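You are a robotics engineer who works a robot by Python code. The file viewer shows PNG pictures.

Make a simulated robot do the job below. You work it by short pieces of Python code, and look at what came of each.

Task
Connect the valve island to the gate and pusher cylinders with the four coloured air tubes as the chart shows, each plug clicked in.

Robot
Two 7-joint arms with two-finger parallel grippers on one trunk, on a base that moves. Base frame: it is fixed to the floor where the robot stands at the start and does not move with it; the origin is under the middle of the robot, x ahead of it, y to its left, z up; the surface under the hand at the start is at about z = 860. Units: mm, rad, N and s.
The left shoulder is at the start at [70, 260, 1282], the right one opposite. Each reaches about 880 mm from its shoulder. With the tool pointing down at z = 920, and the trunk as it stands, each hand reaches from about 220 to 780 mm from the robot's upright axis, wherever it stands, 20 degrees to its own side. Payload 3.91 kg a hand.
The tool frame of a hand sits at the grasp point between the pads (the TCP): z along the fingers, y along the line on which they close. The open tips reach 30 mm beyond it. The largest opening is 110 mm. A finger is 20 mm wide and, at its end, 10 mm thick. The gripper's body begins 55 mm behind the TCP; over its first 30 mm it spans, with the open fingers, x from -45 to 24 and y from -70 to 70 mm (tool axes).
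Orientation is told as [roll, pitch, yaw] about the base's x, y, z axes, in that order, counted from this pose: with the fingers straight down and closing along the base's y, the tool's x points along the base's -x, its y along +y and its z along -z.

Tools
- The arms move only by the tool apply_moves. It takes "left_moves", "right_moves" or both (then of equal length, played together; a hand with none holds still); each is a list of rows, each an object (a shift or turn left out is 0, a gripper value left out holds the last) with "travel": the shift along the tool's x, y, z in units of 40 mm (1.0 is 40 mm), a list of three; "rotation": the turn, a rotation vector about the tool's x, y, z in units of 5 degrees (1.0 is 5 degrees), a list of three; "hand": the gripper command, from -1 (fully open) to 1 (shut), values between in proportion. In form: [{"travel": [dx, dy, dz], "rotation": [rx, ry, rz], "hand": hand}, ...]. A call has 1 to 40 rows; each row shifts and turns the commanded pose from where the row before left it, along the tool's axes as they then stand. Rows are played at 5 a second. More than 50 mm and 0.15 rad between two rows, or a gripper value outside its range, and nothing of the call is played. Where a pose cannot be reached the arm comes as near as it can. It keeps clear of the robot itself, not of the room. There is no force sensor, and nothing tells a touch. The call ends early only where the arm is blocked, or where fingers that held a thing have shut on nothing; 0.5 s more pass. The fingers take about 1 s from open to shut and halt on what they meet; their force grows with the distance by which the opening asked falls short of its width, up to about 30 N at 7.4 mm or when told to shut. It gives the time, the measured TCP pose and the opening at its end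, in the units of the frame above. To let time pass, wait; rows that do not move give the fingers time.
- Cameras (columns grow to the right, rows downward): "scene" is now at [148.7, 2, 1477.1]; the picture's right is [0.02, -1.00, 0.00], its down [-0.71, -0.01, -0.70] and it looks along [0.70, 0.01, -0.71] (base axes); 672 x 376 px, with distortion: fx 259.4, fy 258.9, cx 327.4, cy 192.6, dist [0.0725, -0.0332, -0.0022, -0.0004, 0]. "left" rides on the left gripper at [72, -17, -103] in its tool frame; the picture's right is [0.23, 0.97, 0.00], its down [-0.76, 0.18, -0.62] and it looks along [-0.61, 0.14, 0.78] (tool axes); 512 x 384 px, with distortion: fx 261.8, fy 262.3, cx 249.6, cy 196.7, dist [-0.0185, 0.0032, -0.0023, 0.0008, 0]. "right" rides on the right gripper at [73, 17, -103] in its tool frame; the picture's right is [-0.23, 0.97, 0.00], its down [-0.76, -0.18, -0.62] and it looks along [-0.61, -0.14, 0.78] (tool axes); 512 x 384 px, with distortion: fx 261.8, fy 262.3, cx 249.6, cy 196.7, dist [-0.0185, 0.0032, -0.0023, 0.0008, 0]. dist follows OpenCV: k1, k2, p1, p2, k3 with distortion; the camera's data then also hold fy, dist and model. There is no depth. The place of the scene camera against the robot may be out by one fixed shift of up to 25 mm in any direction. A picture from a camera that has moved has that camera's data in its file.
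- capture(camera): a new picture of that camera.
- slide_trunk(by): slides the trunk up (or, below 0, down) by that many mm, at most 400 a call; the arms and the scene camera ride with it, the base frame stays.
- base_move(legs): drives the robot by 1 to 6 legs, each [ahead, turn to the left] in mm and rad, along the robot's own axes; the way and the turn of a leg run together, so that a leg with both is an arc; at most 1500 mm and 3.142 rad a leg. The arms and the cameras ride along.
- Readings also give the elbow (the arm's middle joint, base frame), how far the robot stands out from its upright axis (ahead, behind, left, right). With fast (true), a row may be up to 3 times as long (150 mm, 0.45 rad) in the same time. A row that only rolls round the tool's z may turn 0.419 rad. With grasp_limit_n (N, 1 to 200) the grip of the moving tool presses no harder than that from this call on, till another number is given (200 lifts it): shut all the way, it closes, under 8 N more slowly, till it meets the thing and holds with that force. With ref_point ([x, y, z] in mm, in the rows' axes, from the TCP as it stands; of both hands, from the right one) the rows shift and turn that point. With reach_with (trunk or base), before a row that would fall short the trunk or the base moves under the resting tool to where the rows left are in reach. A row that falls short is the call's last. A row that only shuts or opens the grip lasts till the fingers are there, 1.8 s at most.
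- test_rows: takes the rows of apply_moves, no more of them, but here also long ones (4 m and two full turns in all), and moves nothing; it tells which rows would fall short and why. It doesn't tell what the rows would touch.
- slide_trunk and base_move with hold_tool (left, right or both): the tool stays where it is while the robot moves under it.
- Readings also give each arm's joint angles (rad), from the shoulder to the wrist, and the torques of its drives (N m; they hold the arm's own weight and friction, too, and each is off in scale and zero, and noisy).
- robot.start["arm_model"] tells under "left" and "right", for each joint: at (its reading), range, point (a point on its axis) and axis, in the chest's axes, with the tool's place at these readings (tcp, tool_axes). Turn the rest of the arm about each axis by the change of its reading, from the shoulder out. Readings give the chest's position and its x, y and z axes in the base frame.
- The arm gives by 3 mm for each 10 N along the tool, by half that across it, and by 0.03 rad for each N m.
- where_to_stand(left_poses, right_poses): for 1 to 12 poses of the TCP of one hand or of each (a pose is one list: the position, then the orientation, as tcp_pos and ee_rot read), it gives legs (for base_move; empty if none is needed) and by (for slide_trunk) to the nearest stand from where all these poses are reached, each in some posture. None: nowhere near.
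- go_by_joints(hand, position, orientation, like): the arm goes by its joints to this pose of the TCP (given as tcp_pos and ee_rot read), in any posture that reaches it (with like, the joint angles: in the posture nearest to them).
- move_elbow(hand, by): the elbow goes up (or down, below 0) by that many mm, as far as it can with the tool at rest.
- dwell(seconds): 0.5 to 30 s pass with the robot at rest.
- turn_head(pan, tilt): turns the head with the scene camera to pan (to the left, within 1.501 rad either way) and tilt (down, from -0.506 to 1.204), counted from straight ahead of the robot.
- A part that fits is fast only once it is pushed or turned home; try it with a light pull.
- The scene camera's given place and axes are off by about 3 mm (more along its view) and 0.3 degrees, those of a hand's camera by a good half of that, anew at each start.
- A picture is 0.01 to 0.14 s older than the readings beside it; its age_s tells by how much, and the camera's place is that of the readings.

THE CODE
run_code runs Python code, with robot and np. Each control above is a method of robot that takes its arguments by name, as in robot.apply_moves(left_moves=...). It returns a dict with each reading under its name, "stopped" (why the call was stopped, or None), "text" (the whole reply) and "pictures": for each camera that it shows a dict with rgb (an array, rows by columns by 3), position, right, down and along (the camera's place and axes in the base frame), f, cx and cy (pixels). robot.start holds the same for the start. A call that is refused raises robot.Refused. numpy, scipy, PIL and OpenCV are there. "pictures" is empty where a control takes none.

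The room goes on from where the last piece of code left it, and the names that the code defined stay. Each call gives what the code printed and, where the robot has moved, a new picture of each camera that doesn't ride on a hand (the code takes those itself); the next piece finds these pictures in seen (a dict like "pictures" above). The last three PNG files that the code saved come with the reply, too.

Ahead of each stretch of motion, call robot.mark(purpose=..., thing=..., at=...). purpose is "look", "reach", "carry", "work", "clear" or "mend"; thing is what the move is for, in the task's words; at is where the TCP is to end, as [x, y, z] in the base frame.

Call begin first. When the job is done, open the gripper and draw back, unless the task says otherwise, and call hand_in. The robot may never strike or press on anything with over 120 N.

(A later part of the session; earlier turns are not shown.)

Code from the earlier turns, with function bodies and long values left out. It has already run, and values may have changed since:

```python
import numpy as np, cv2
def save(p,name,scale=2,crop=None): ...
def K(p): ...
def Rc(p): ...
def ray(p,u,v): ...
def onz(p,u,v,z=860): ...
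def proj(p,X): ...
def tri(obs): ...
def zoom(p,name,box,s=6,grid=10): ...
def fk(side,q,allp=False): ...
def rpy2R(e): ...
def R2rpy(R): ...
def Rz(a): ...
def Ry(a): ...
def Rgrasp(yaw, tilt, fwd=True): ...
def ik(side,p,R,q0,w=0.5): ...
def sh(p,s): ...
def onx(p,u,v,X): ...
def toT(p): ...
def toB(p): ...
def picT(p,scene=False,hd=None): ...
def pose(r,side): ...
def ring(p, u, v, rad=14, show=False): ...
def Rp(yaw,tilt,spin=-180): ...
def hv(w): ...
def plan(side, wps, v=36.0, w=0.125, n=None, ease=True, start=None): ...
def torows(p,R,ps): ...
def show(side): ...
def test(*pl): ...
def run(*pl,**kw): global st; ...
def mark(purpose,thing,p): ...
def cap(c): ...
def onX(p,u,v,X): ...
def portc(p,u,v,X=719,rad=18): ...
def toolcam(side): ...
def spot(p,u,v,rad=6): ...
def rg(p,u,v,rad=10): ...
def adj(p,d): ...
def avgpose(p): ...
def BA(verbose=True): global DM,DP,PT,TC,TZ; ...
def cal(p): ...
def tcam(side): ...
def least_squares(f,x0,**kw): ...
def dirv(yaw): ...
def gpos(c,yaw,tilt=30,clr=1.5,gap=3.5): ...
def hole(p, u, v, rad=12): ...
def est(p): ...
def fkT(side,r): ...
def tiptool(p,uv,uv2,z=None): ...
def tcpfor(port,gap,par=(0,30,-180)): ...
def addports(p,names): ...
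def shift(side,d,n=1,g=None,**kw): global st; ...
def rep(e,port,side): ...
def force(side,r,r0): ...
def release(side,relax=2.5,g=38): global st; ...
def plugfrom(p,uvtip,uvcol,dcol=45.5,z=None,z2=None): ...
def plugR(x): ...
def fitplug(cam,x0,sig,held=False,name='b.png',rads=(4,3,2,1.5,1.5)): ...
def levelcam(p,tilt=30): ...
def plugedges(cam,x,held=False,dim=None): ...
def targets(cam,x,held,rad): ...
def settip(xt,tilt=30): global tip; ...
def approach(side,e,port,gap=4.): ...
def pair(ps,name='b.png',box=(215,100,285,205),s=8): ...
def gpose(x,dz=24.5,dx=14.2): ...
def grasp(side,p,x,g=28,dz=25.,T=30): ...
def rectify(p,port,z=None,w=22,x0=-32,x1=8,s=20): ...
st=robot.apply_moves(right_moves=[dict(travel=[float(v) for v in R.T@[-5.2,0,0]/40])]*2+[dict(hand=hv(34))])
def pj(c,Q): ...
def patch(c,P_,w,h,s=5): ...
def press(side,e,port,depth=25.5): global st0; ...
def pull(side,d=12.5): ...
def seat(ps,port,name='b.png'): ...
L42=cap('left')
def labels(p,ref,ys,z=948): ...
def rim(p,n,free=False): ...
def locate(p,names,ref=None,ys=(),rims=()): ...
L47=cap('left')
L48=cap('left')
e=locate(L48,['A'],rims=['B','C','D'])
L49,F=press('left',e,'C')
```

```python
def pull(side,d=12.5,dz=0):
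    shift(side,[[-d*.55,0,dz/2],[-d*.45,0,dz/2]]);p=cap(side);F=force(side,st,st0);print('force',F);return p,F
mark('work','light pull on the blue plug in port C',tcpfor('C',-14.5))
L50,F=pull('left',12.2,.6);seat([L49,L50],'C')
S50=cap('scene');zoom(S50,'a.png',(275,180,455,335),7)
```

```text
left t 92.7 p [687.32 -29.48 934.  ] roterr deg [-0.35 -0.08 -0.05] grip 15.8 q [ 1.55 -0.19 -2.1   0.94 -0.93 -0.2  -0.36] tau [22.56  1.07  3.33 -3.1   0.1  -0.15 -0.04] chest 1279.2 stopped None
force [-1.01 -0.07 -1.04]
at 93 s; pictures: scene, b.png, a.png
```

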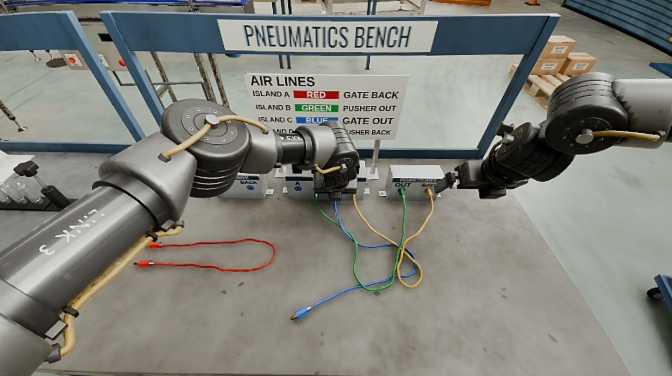

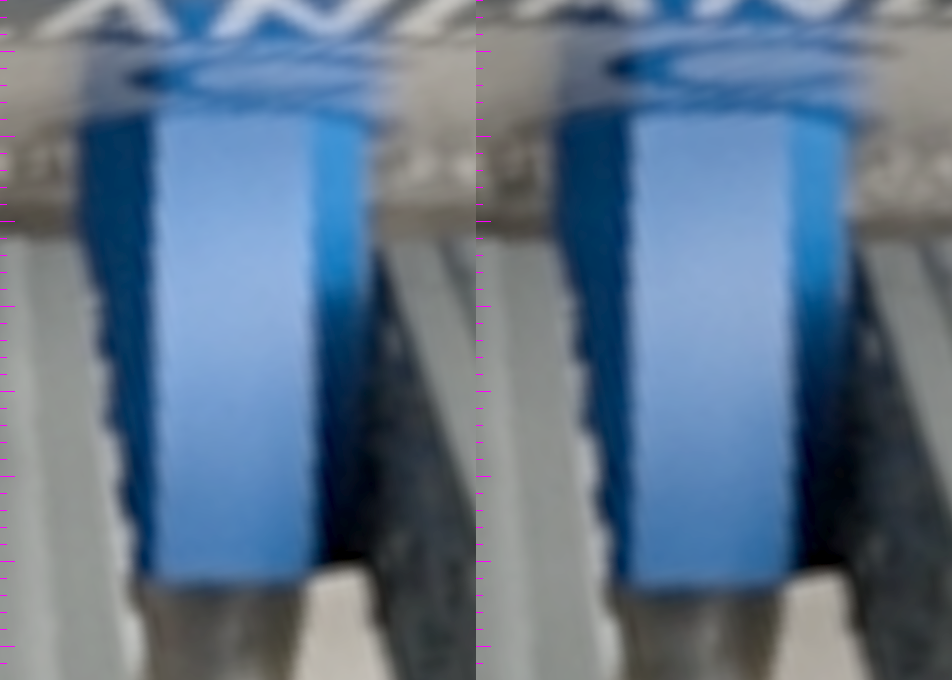

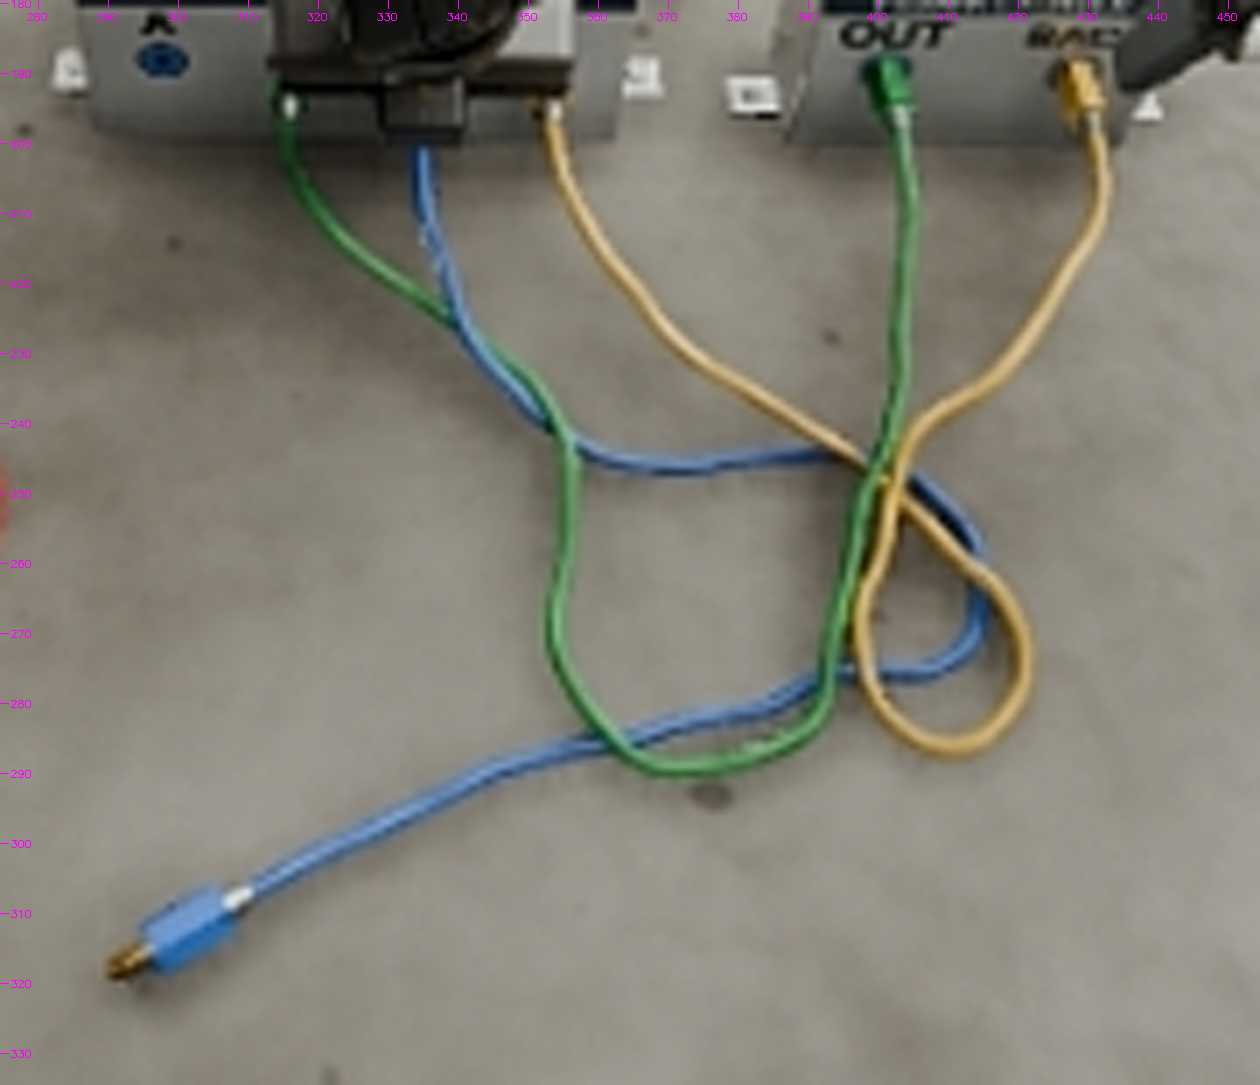

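```python
c,yaw=plugfrom(S50,(290.2,318.3),(308.3,307.7));x=np.array([*c,yaw,0,0]);G=gpose(x)
H=tcpfor('C',-14.5)
mark('clear','blue air tube plug in port C',H+[-20,0,35])
release('left',1.0,34)
L51=cap('left');seat([L50,L51],'C','c.png')
pl=plan('left',[(H+[-20,0,36],(0,30,-180),34),([540,10,1000],(55,30,-180),38),(G+[12,0,70],(yaw-4,30,-180),40),(G+[0,0,28],(yaw,30,-180),40)],v=32)
t=robot.test_rows(left_moves=pl['rows'])['text'];print(len(pl['rows']),t)
if 'every row is in reach' in t:
    mark('reach','other plug of the blue air tube',G)
    run(pl)
    L52=cap('left');save(L52,'a.png');zoom(L52,'b.png',(195,90,305,220),8)
```

```text
plug [370.86  40.81 867.58] yaw 121.16457942149067 len 44.076348046497884
left t 93.5 p [687.19 -29.73 933.7 ] roterr deg [-0.35 -0.08 -0.05] grip 33.5 q [ 1.55 -0.2  -2.1   0.93 -0.93 -0.2  -0.36] tau [23.47  1.77  3.62 -3.2   0.15 -0.49  0.  ] chest 1279.2 stopped None
22 every row is in reach
left t 98.4 p [378.4   26.54 918.1 ] roterr deg [-0.1  -0.35  0.03] grip 39.7 q [ 1.65 -0.31 -2.2   1.54 -1.31  0.46  2.3 ] tau [18.55  2.92  3.86 -1.58 -1.01  0.32 -0.03] chest 1283.1 stopped None
  miss [ 0.19 -2.11 -1.98]
at 98 s; pictures: scene, c.png, a.png, b.png
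```

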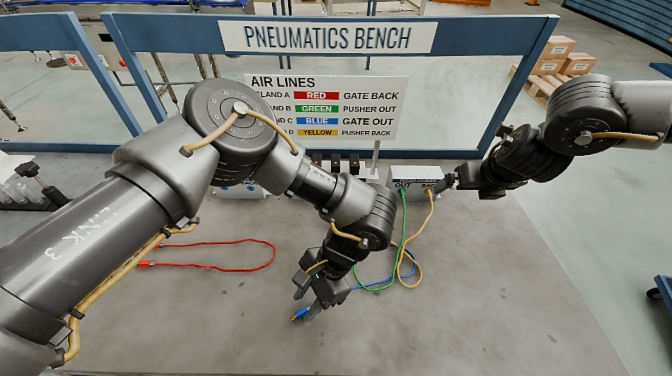

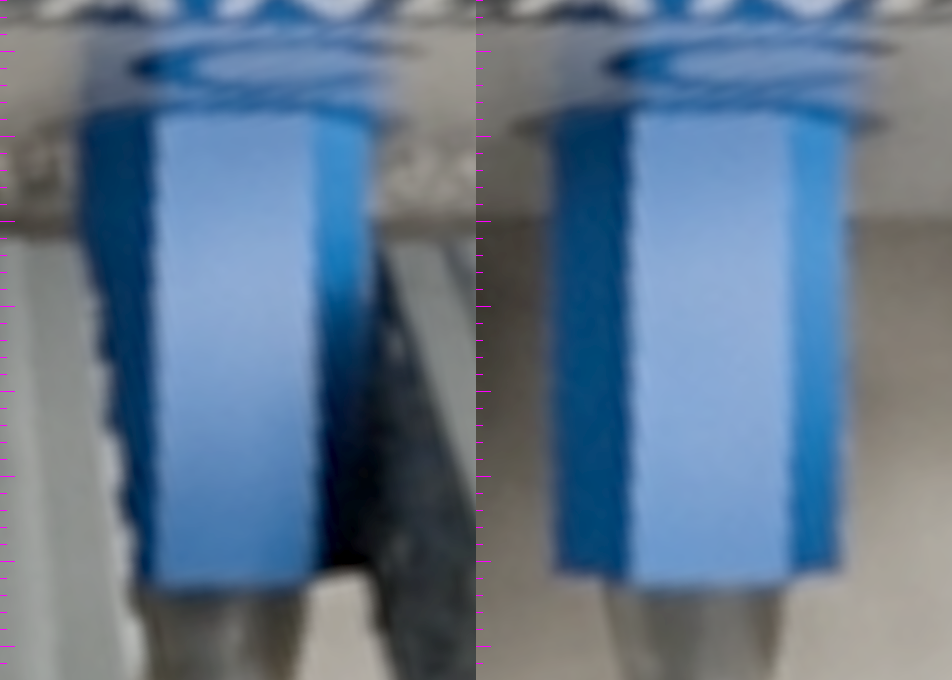

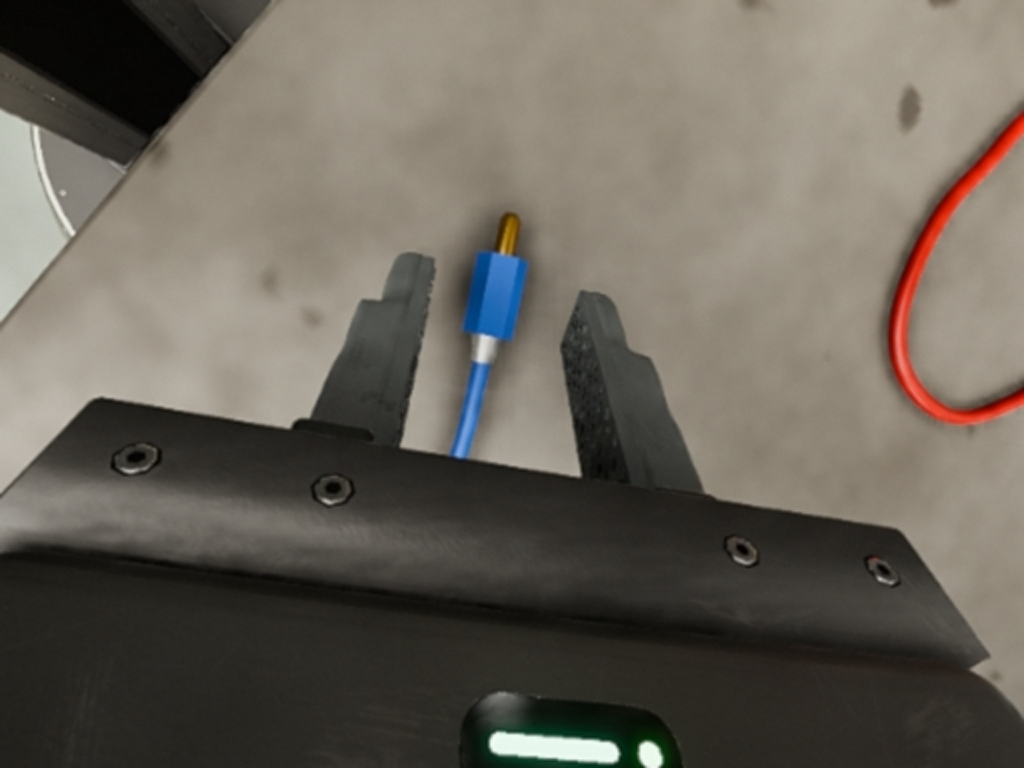

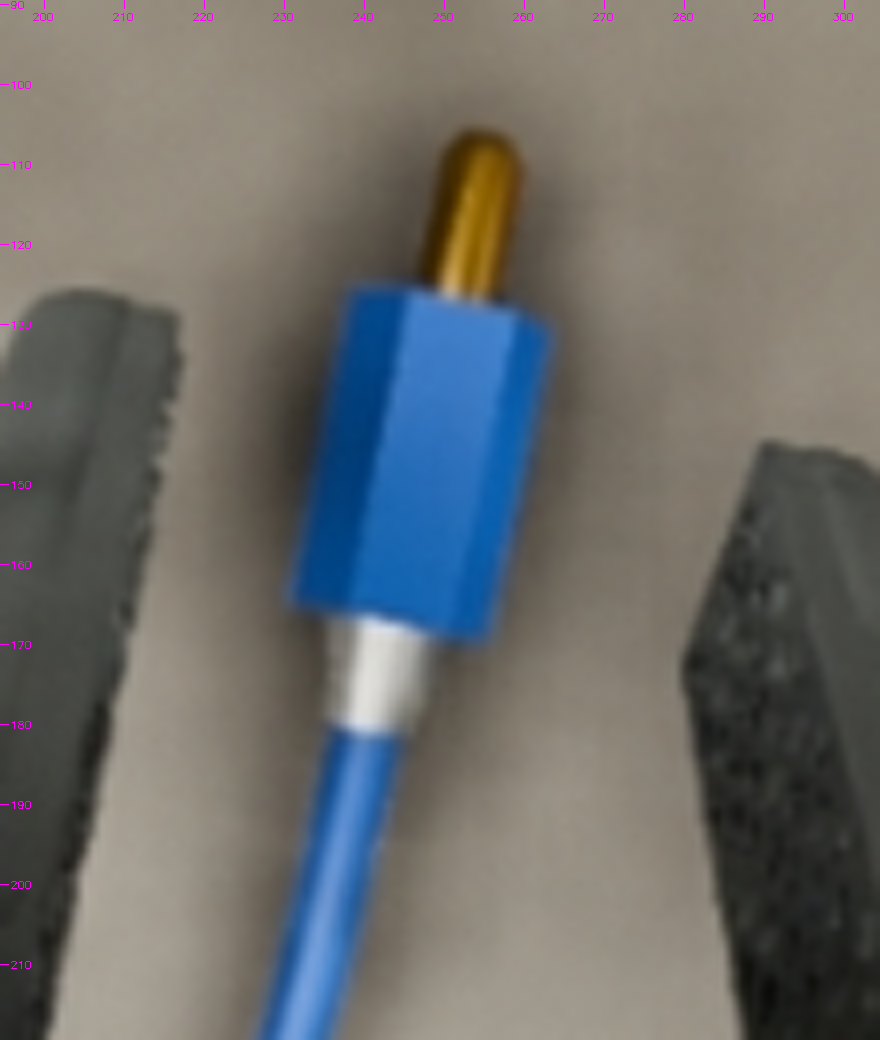

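```python
def held(q,name='a.png'):
    best=None;c=levelcam(q)
    for dx in np.arange(9,21,.7):
        x0=np.array([dx,0,-24.5,0,0,0]);t,n,w=targets(c,x0,True,1.3);sc=(w*np.abs(n[:,1])**2).sum()
        if best is None or sc>best[0]: best=(sc,x0)
    return fitplug(c,best[1],[3,1,5,2,8,5],True,name,(2,1.5,1.3,1.3))
def grasp(side,p,x,g=28,dz=25.,T=30,dx=14.8):
    G=gpose(x,dz,dx);a=(x[3],T-x[4],-180)
    pl=plan(side,[(G+[0,0,14],a,g),(G,a,g)],v=14,start=est(p));pl['rows'].append(dict(hand=1.0));pl['g']=0
    run(pl);q=cap(side);xt=held(q);print('height',est(q)[0][2]-TZ-7.5);return q,xt
c,yaw=plugfrom(L52,(255.5,105.5),(239.8,181),49.6)
x=fitplug(cal(L52),[*c,yaw,0,0],[3,3,3,3,3,5],False,'c.png',(2,1.5,1.3,1.3))
assert abs(x[3]-yaw)<2 and abs(x[2]-TZ-7.5)<3
x[2]=(x[2]+TZ+7.5)/2;x[4]=0
mark('reach','other plug of the blue air tube',gpose(x))
L53,xt=grasp('left',L52,x,30,24.5);save(L53,'b.png')
```

```text
plug [369.21  42.28 867.58] yaw 120.68476225167194 len 50.03645763286078
plug [369.35  42.51 868.04 120.8    1.3   -0.01] rms px 0.15 tip [355.28  66.13 867.42]
left t 100.1 p [377.33  30.08 894.4 ] roterr deg [-0.01  0.17 -0.12] grip 15.4 q [ 1.59 -0.32 -2.24  1.5  -1.29  0.44  2.27] tau [17.65  1.97  3.65 -1.4  -0.98  0.44 -0.04] chest 1283.0 stopped None
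  miss [0.39 0.29 2.09]
plug [ 14.58   0.16 -25.12  -0.4    1.65  -0.83] rms px 0.18 tip [ 42.07  -0.03 -25.91]
height 26.55637741478995
at 100 s; pictures: scene, c.png, a.png, b.png
```

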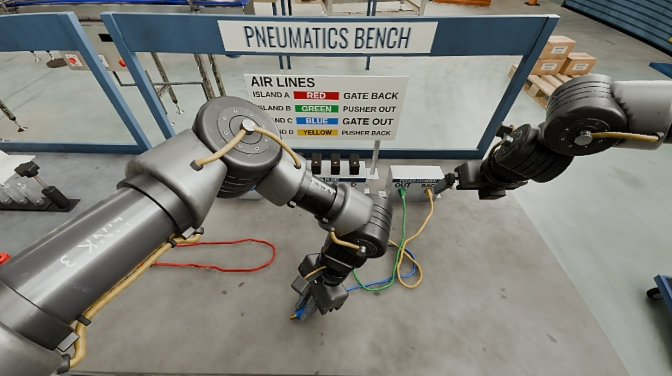

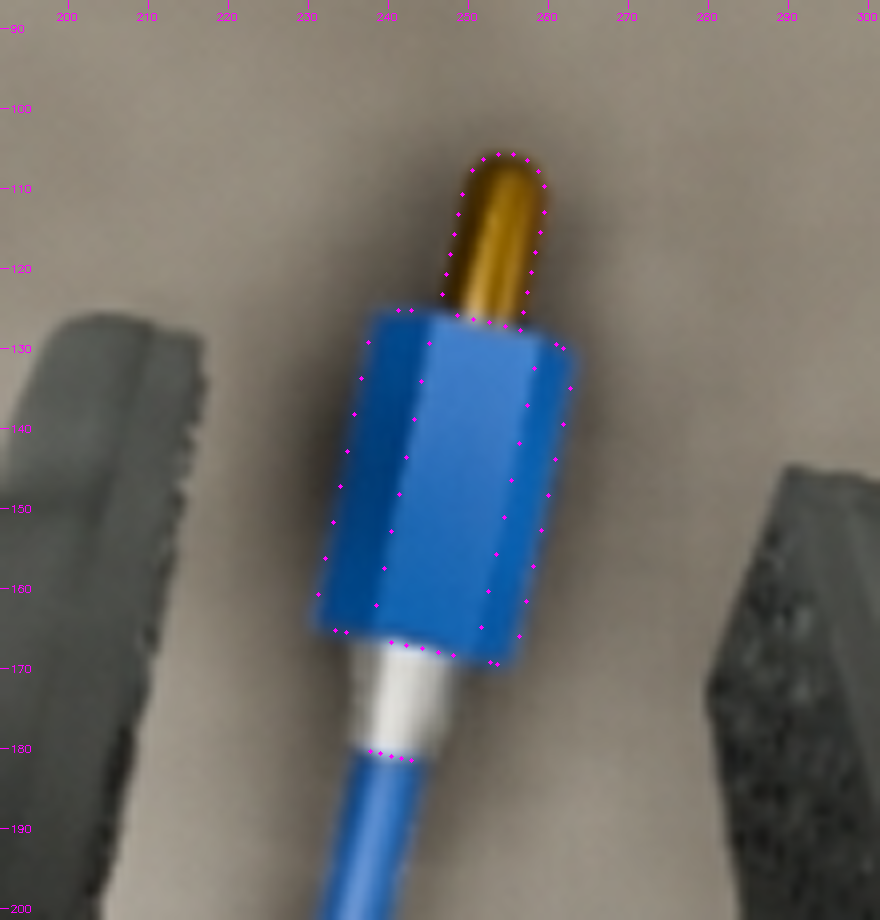

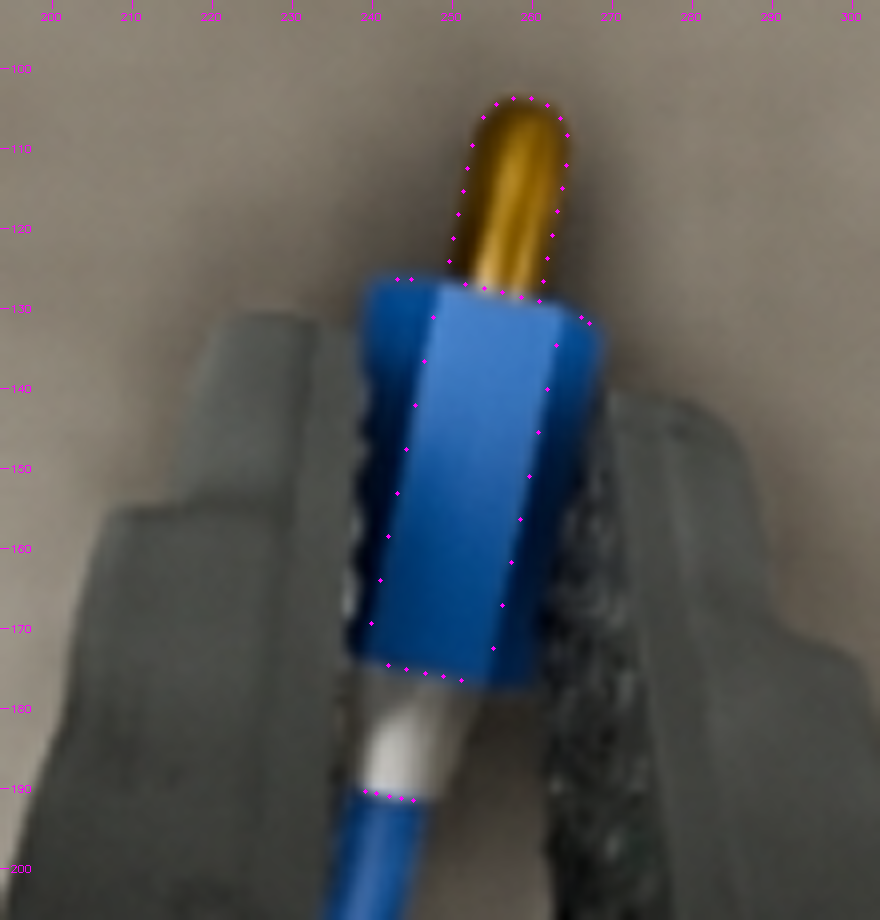

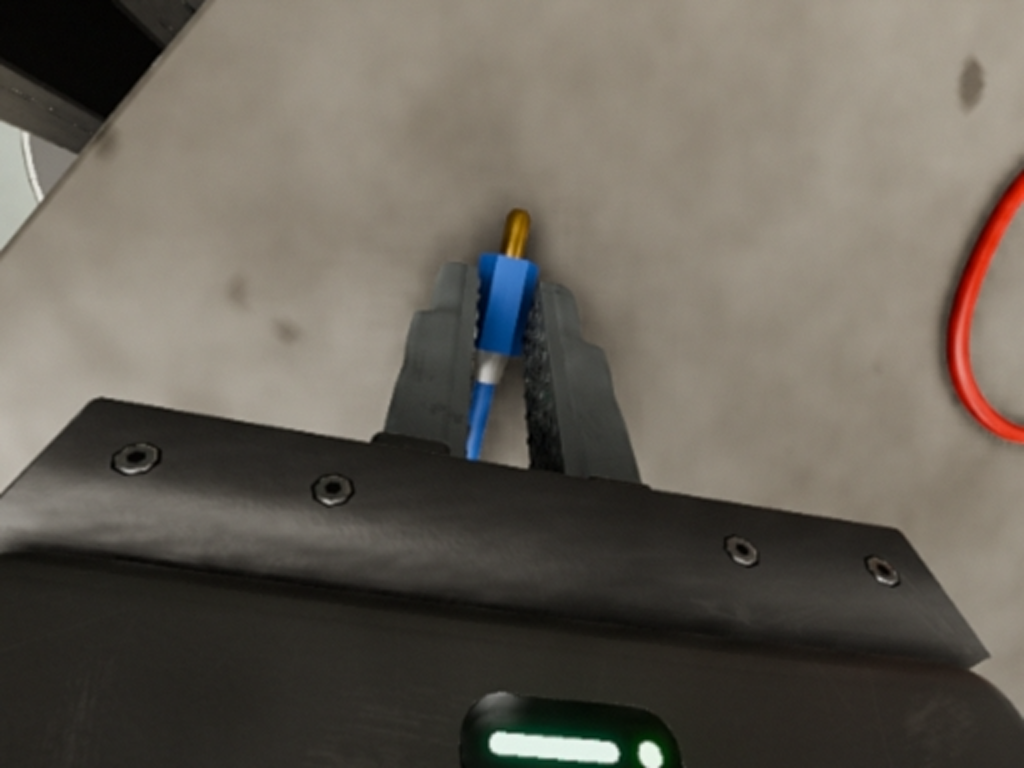

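```python
settip(xt);e=est(L53);par=(0.,30,-180)
pl=plan('left',[(e[0]+[-3,25,28],(118,30,-180),0),([425,200,975],(85,30,-180),0),([545,295,985],(25,30,-180),0),(tcpfor('GO',45,par)+[0,0,4],par,0),(tcpfor('GO',22,par),par,0)],start=e,v=26)
t=robot.test_rows(left_moves=pl['rows'])['text'];print(len(pl['rows']),t)
if 'every row is in reach' in t:
    mark('carry','blue air tube plug to gate cylinder port OUT',tcpfor('GO',-14.5))
    run(pl)
    L54=cap('left');save(L54,'a.png')
    xt=fitplug(levelcam(L54),xt,[3,1,3,2,5,5],True,'b.png',(2,1.5,1.3,1.3));settip(xt)
    e=locate(L54,['GO','GB']);rep(e,'GO','left')
    S54=cap('scene');zoom(S54,'c.png',(120,160,455,335),4)
```

```text
24 every row is in reach
left t 105.4 p [653.58 308.77 935.4 ] roterr deg [0.15 0.09 0.24] grip 15.4 q [ 1.63  0.66 -2.13  1.57 -0.72 -0.36 -0.71] tau [21.83  2.11  6.06 -1.43  0.37 -0.46 -0.06] chest 1283.4 stopped None
  miss [-0.51  0.8  -0.45]
plug [ 14.37   0.09 -25.99   0.69   1.62  -1.17] rms px 0.27 tip [ 41.86   0.42 -26.76]
fit [ 1.99  1.13 -0.03 -0.23  0.8  -0.32] [-0.02  0.95  0.4  -0.82]
tcp [653.1  307.5  935.89] rot [0.09 0.04 0.35] tip-port [-23.23   0.29  -0.85] fk [653.73 307.62 935.94]
at 106 s; pictures: scene, a.png, b.png, c.png
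```

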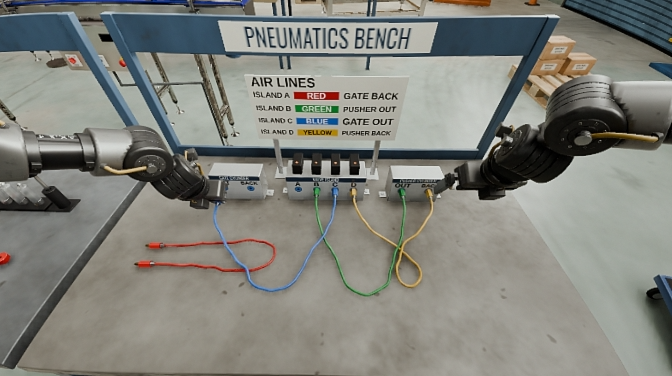

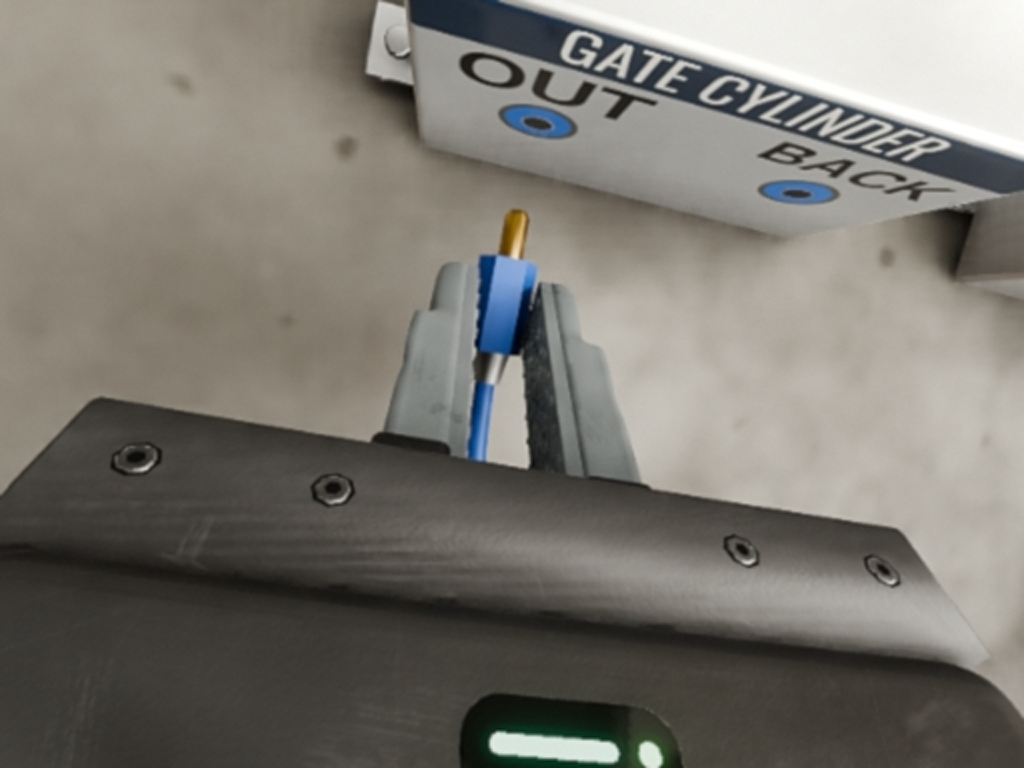

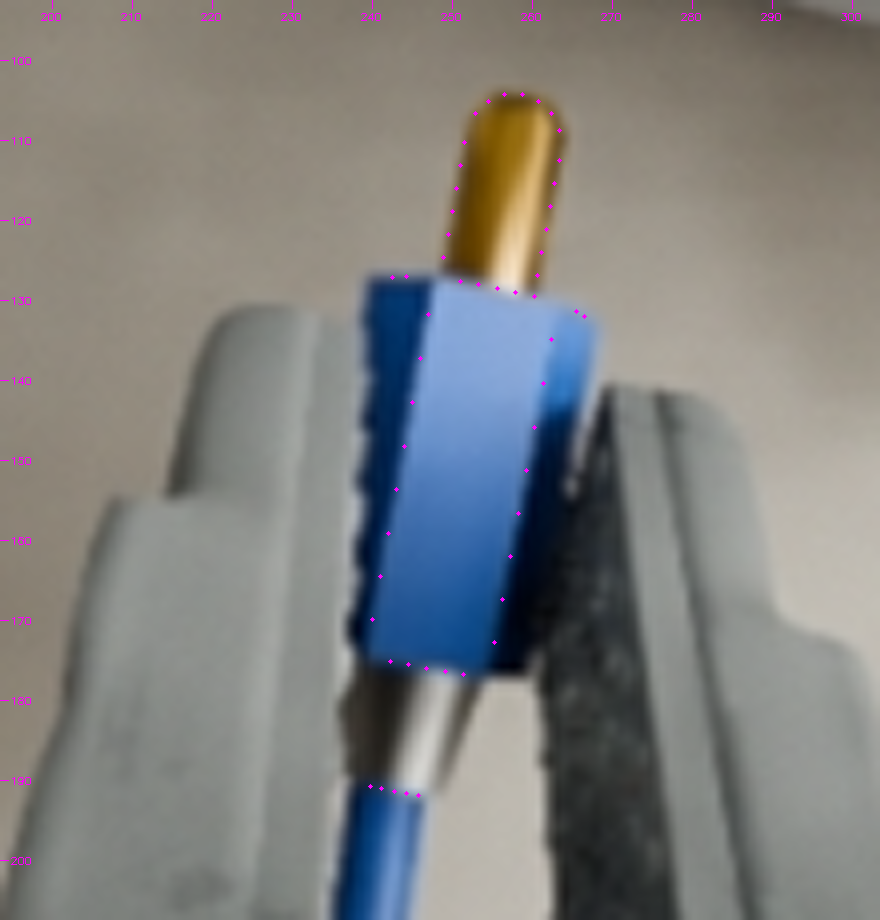

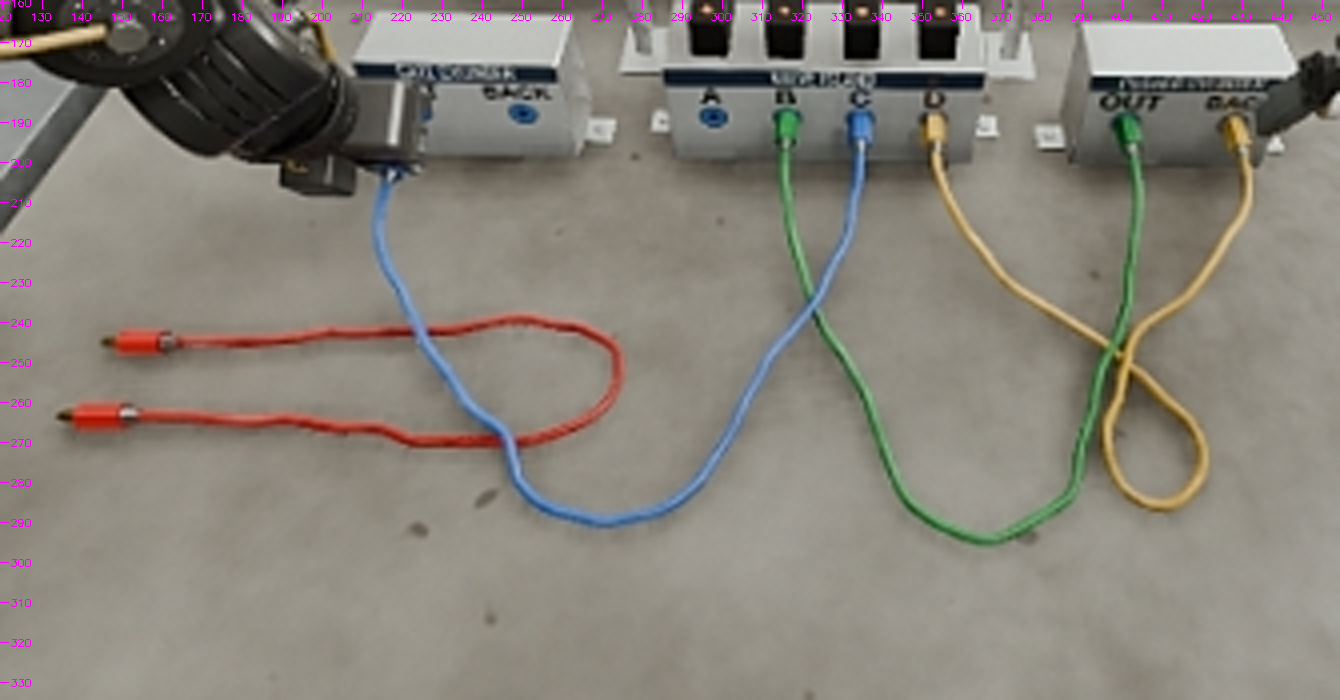

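```python
tip=Rp(0,30).T@np.array([41.9,.35,-26.3])
approach('left',e,'GO')
L55=cap('left');save(L55,'a.png');zoom(L55,'b.png',(210,55,310,155),8)
e=locate(L55,['GO','GB'],rims=['GO','GB']);rep(e,'GO','left')
```

```text
left t 106.5 p [672.06 308.83 935.6 ] roterr deg [0.15 0.09 0.24] grip 15.4 q [ 1.62  0.62 -2.12  1.48 -0.72 -0.31 -0.74] tau [21.67  1.83  5.61 -2.1   0.6  -0.46 -0.11] chest 1283.4 stopped None
 rim GO [0.01 0.53] 11.0 0.03
 rim GB [-0.62 -0.59] 10.99 0.47
fit [ 1.13  0.74  0.7  -0.16  0.46 -0.62] [ 0.23  0.99  0.33 -0.84 -0.23  0.4  -0.46 -0.59]
tcp [672.7  308.04 935.92] rot [0.13 0.04 0.37] tip-port [-3.59  0.78 -0.35] fk [673.81 309.13 936.22]
at 107 s; pictures: scene, a.png, b.png
```

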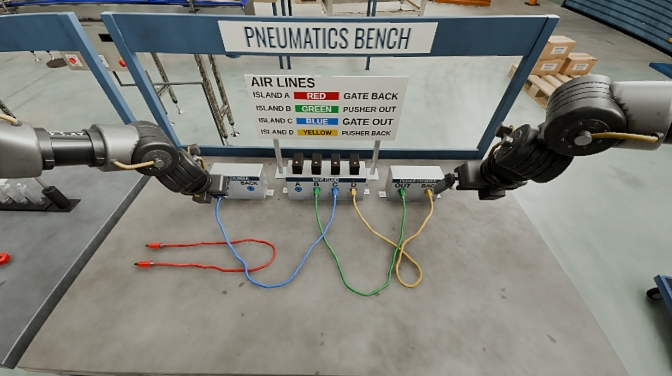

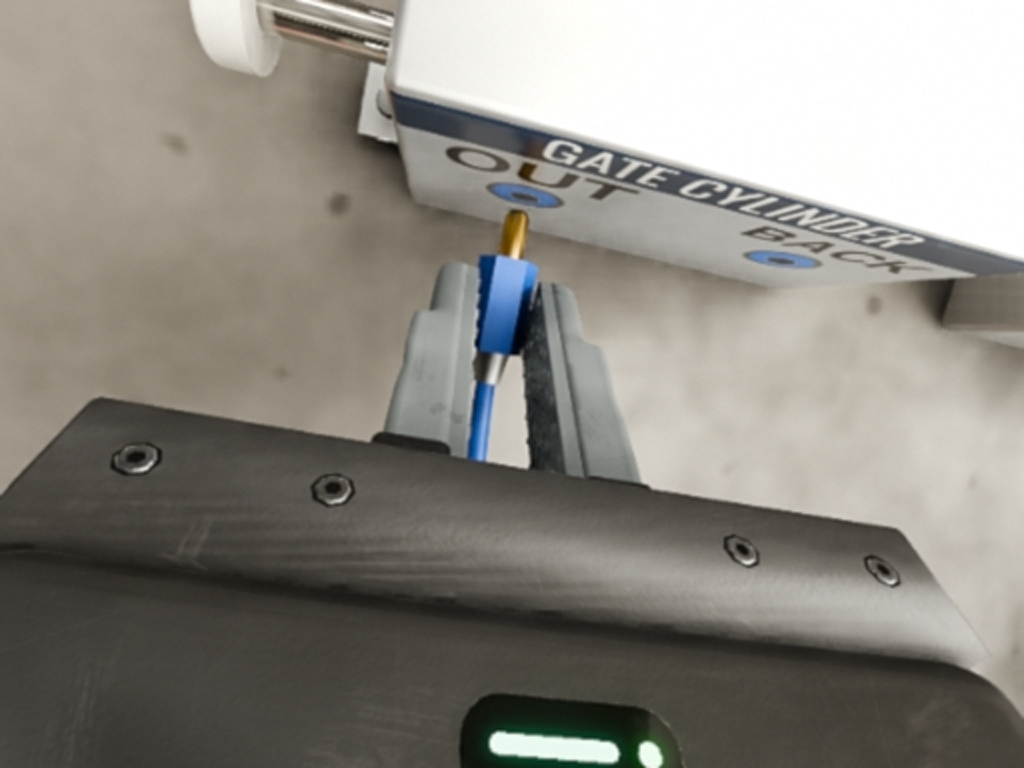

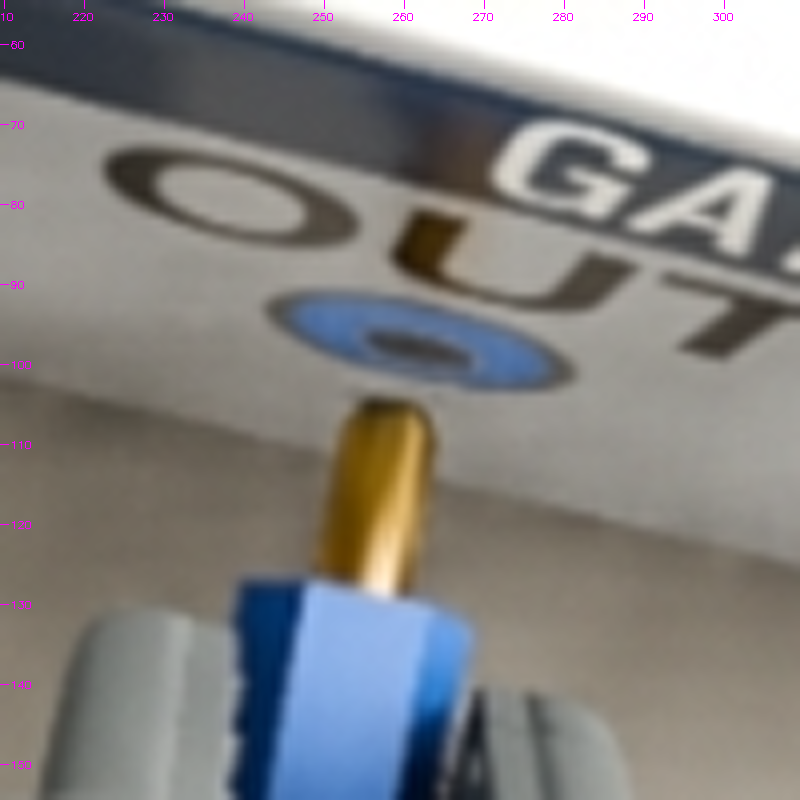

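```python
mark('work','blue air tube plug pressed home in gate port OUT',tcpfor('GO',-14.5))
L56,F=press('left',e,'GO');seat([L55,L56],'GO')
```

```text
left t 108.3 p [691.14 307.92 937.2 ] roterr deg [ 0.35  1.52 -0.06] grip 15.4 q [ 1.62  0.56 -2.14  1.35 -0.72 -0.21 -0.77] tau [31.51 -0.44 10.74 -9.6   4.67 -3.25 -0.1 ] chest 1283.9 stopped None
force [21.45 -0.54  1.92]
at 108 s; pictures: scene, b.png
```

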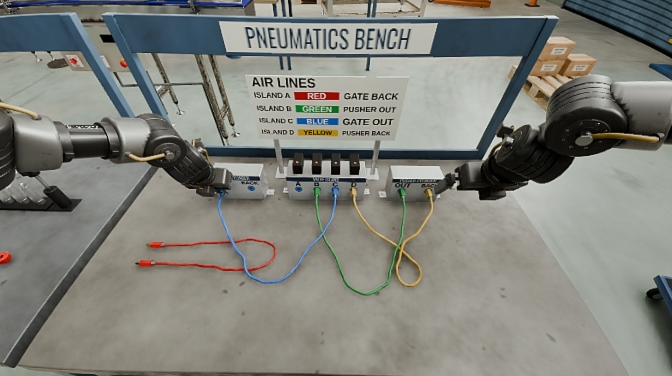

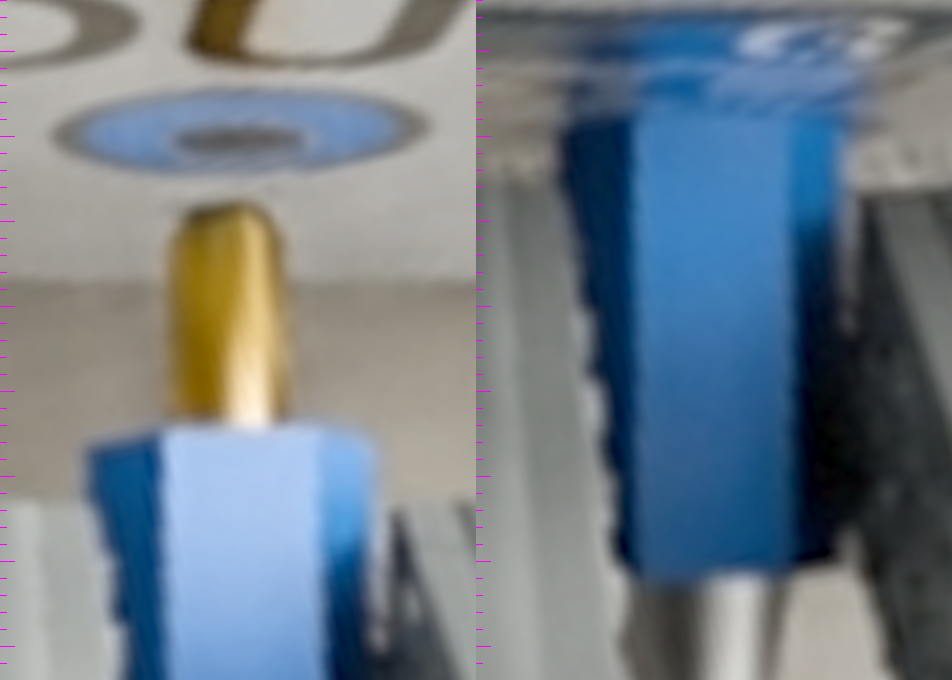

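```python
mark('work','light pull on the blue plug in gate port OUT',tcpfor('GO',-14.5))
L57,F=pull('left',12.5,-.3);seat([L56,L57],'GO')
S57=cap('scene');zoom(S57,'a.png',(120,180,345,300),6)
```

```text
left t 109.0 p [690.73 307.9  937.2 ] roterr deg [0.4  0.03 0.38] grip 15.4 q [ 1.62  0.59 -2.13  1.4  -0.7  -0.27 -0.75] tau [21.75 -0.34  6.62 -1.09  1.09  0.24 -0.05] chest 1282.5 stopped None
force [-1.28 -3.23  0.5 ]
at 109 s; pictures: scene, b.png, a.png
```

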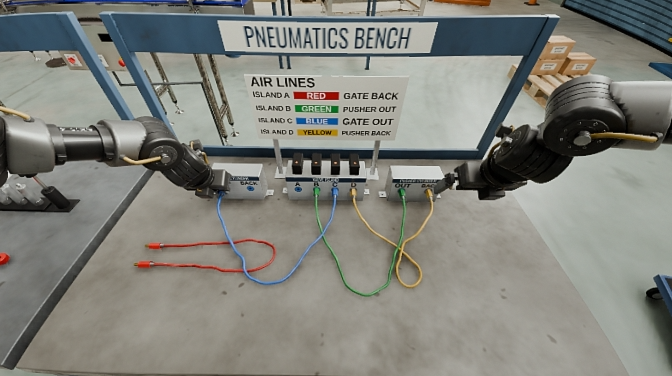

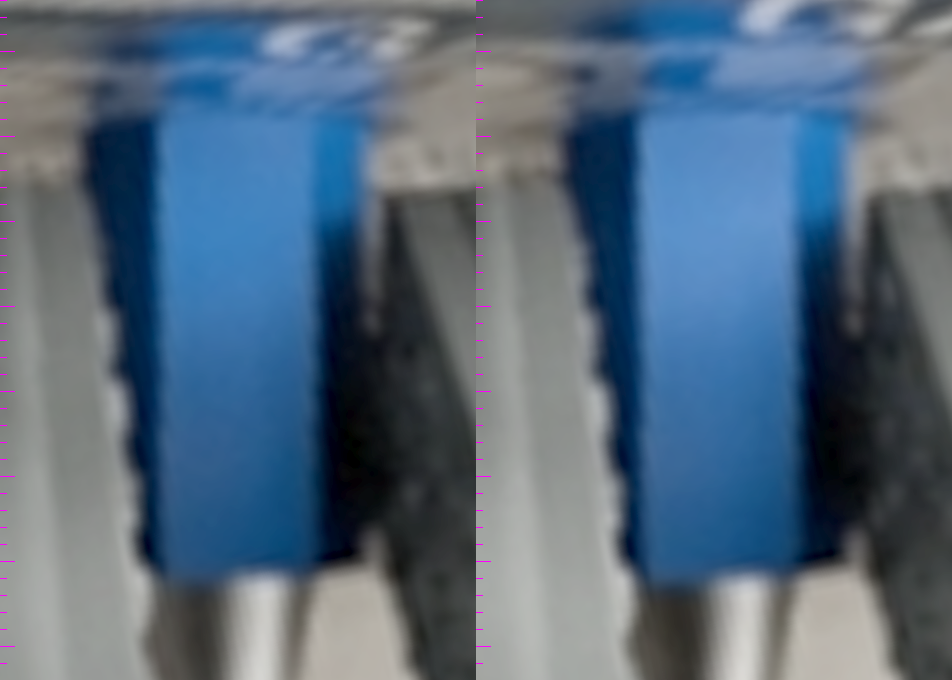

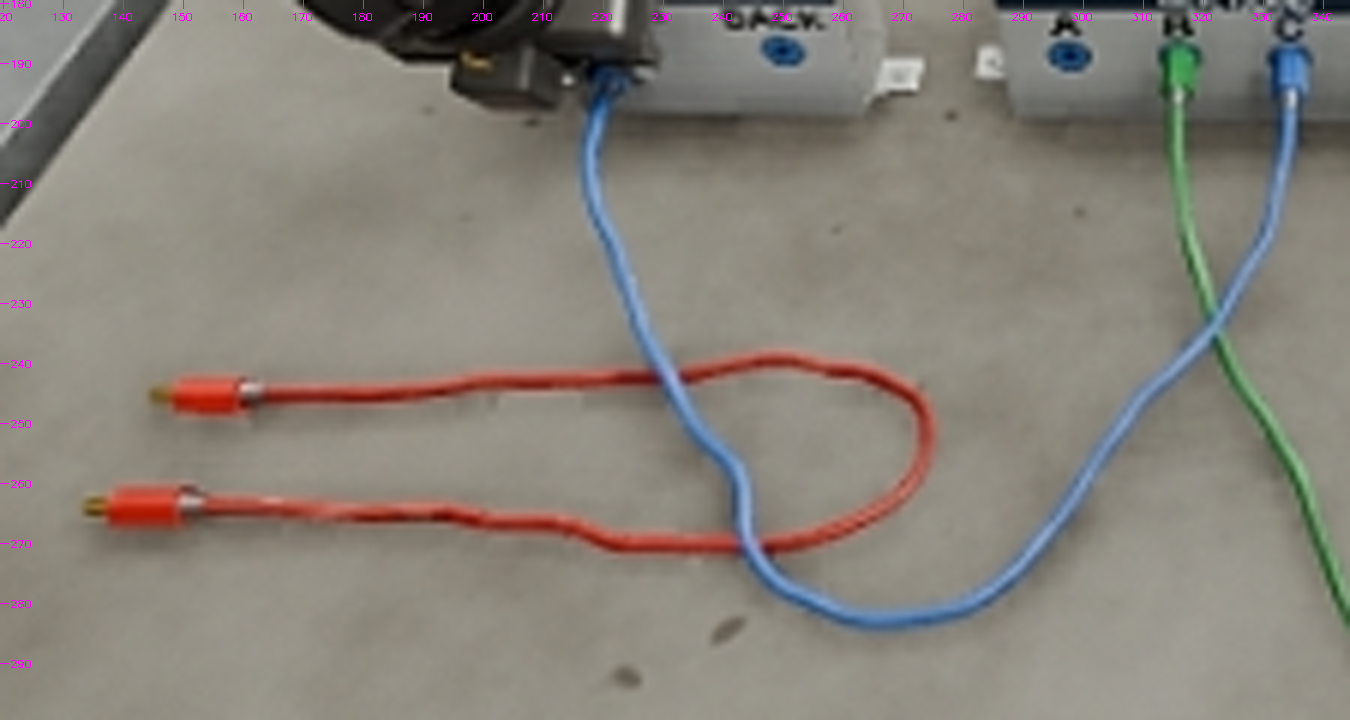

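```python
c,yaw=plugfrom(S57,(144.5,245.3),(161.5,245));c2,y2=plugfrom(L42,(355.5,97),(330,91.3))
c=(c+c2)/2;yaw=(yaw+y2)/2;x=np.array([*c,yaw,0,0]);G=gpose(x)
H=tcpfor('GO',-14.5)
mark('clear','blue air tube plug in gate port OUT',H+[-20,0,35])
release('left',1.5,38)
L58=cap('left');seat([L57,L58],'GO','c.png')
pl=plan('left',[(H+[-20,0,36],(0,30,-180),38),([610,375,990],(45,30,-180),38),(G+[6,-6,66],(yaw-4,30,-180),40),(G+[0,0,28],(yaw,30,-180),40)],v=32)
t=robot.test_rows(left_moves=pl['rows'])['text'];print(len(pl['rows']),t)
if 'every row is in reach' in t:
    mark('reach','red air tube plug',G)
    run(pl)
    L59=cap('left');save(L59,'a.png');zoom(L59,'b.png',(195,90,305,220),8)
```

```text
plug [539.69 444.9  867.58] yaw 91.91068192489429 len 43.29540218765019
plug [539.57 445.02 867.58] yaw 91.66059585111408 len 45.106206967421066
left t 110.0 p [690.02 307.48 937.3 ] roterr deg [ 0.4   0.03 -0.08] grip 37.7 q [ 1.62  0.59 -2.13  1.4  -0.7  -0.26 -0.77] tau [21.79  1.96  5.31 -3.02  0.59 -0.29 -0.09] chest 1282.3 stopped None
17 every row is in reach
left t 113.7 p [543.15 429.43 919.2 ] roterr deg [-0.16  0.19  0.28] grip 40.4 q [ 1.65  0.54 -2.26  1.46 -1.36 -0.16  0.98] tau [20.98  1.38  3.63 -2.16 -1.11 -0.32 -0.13] chest 1282.0 stopped None
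  miss [ 3.07 -1.34 -0.88]
at 114 s; pictures: scene, c.png, a.png, b.png
```

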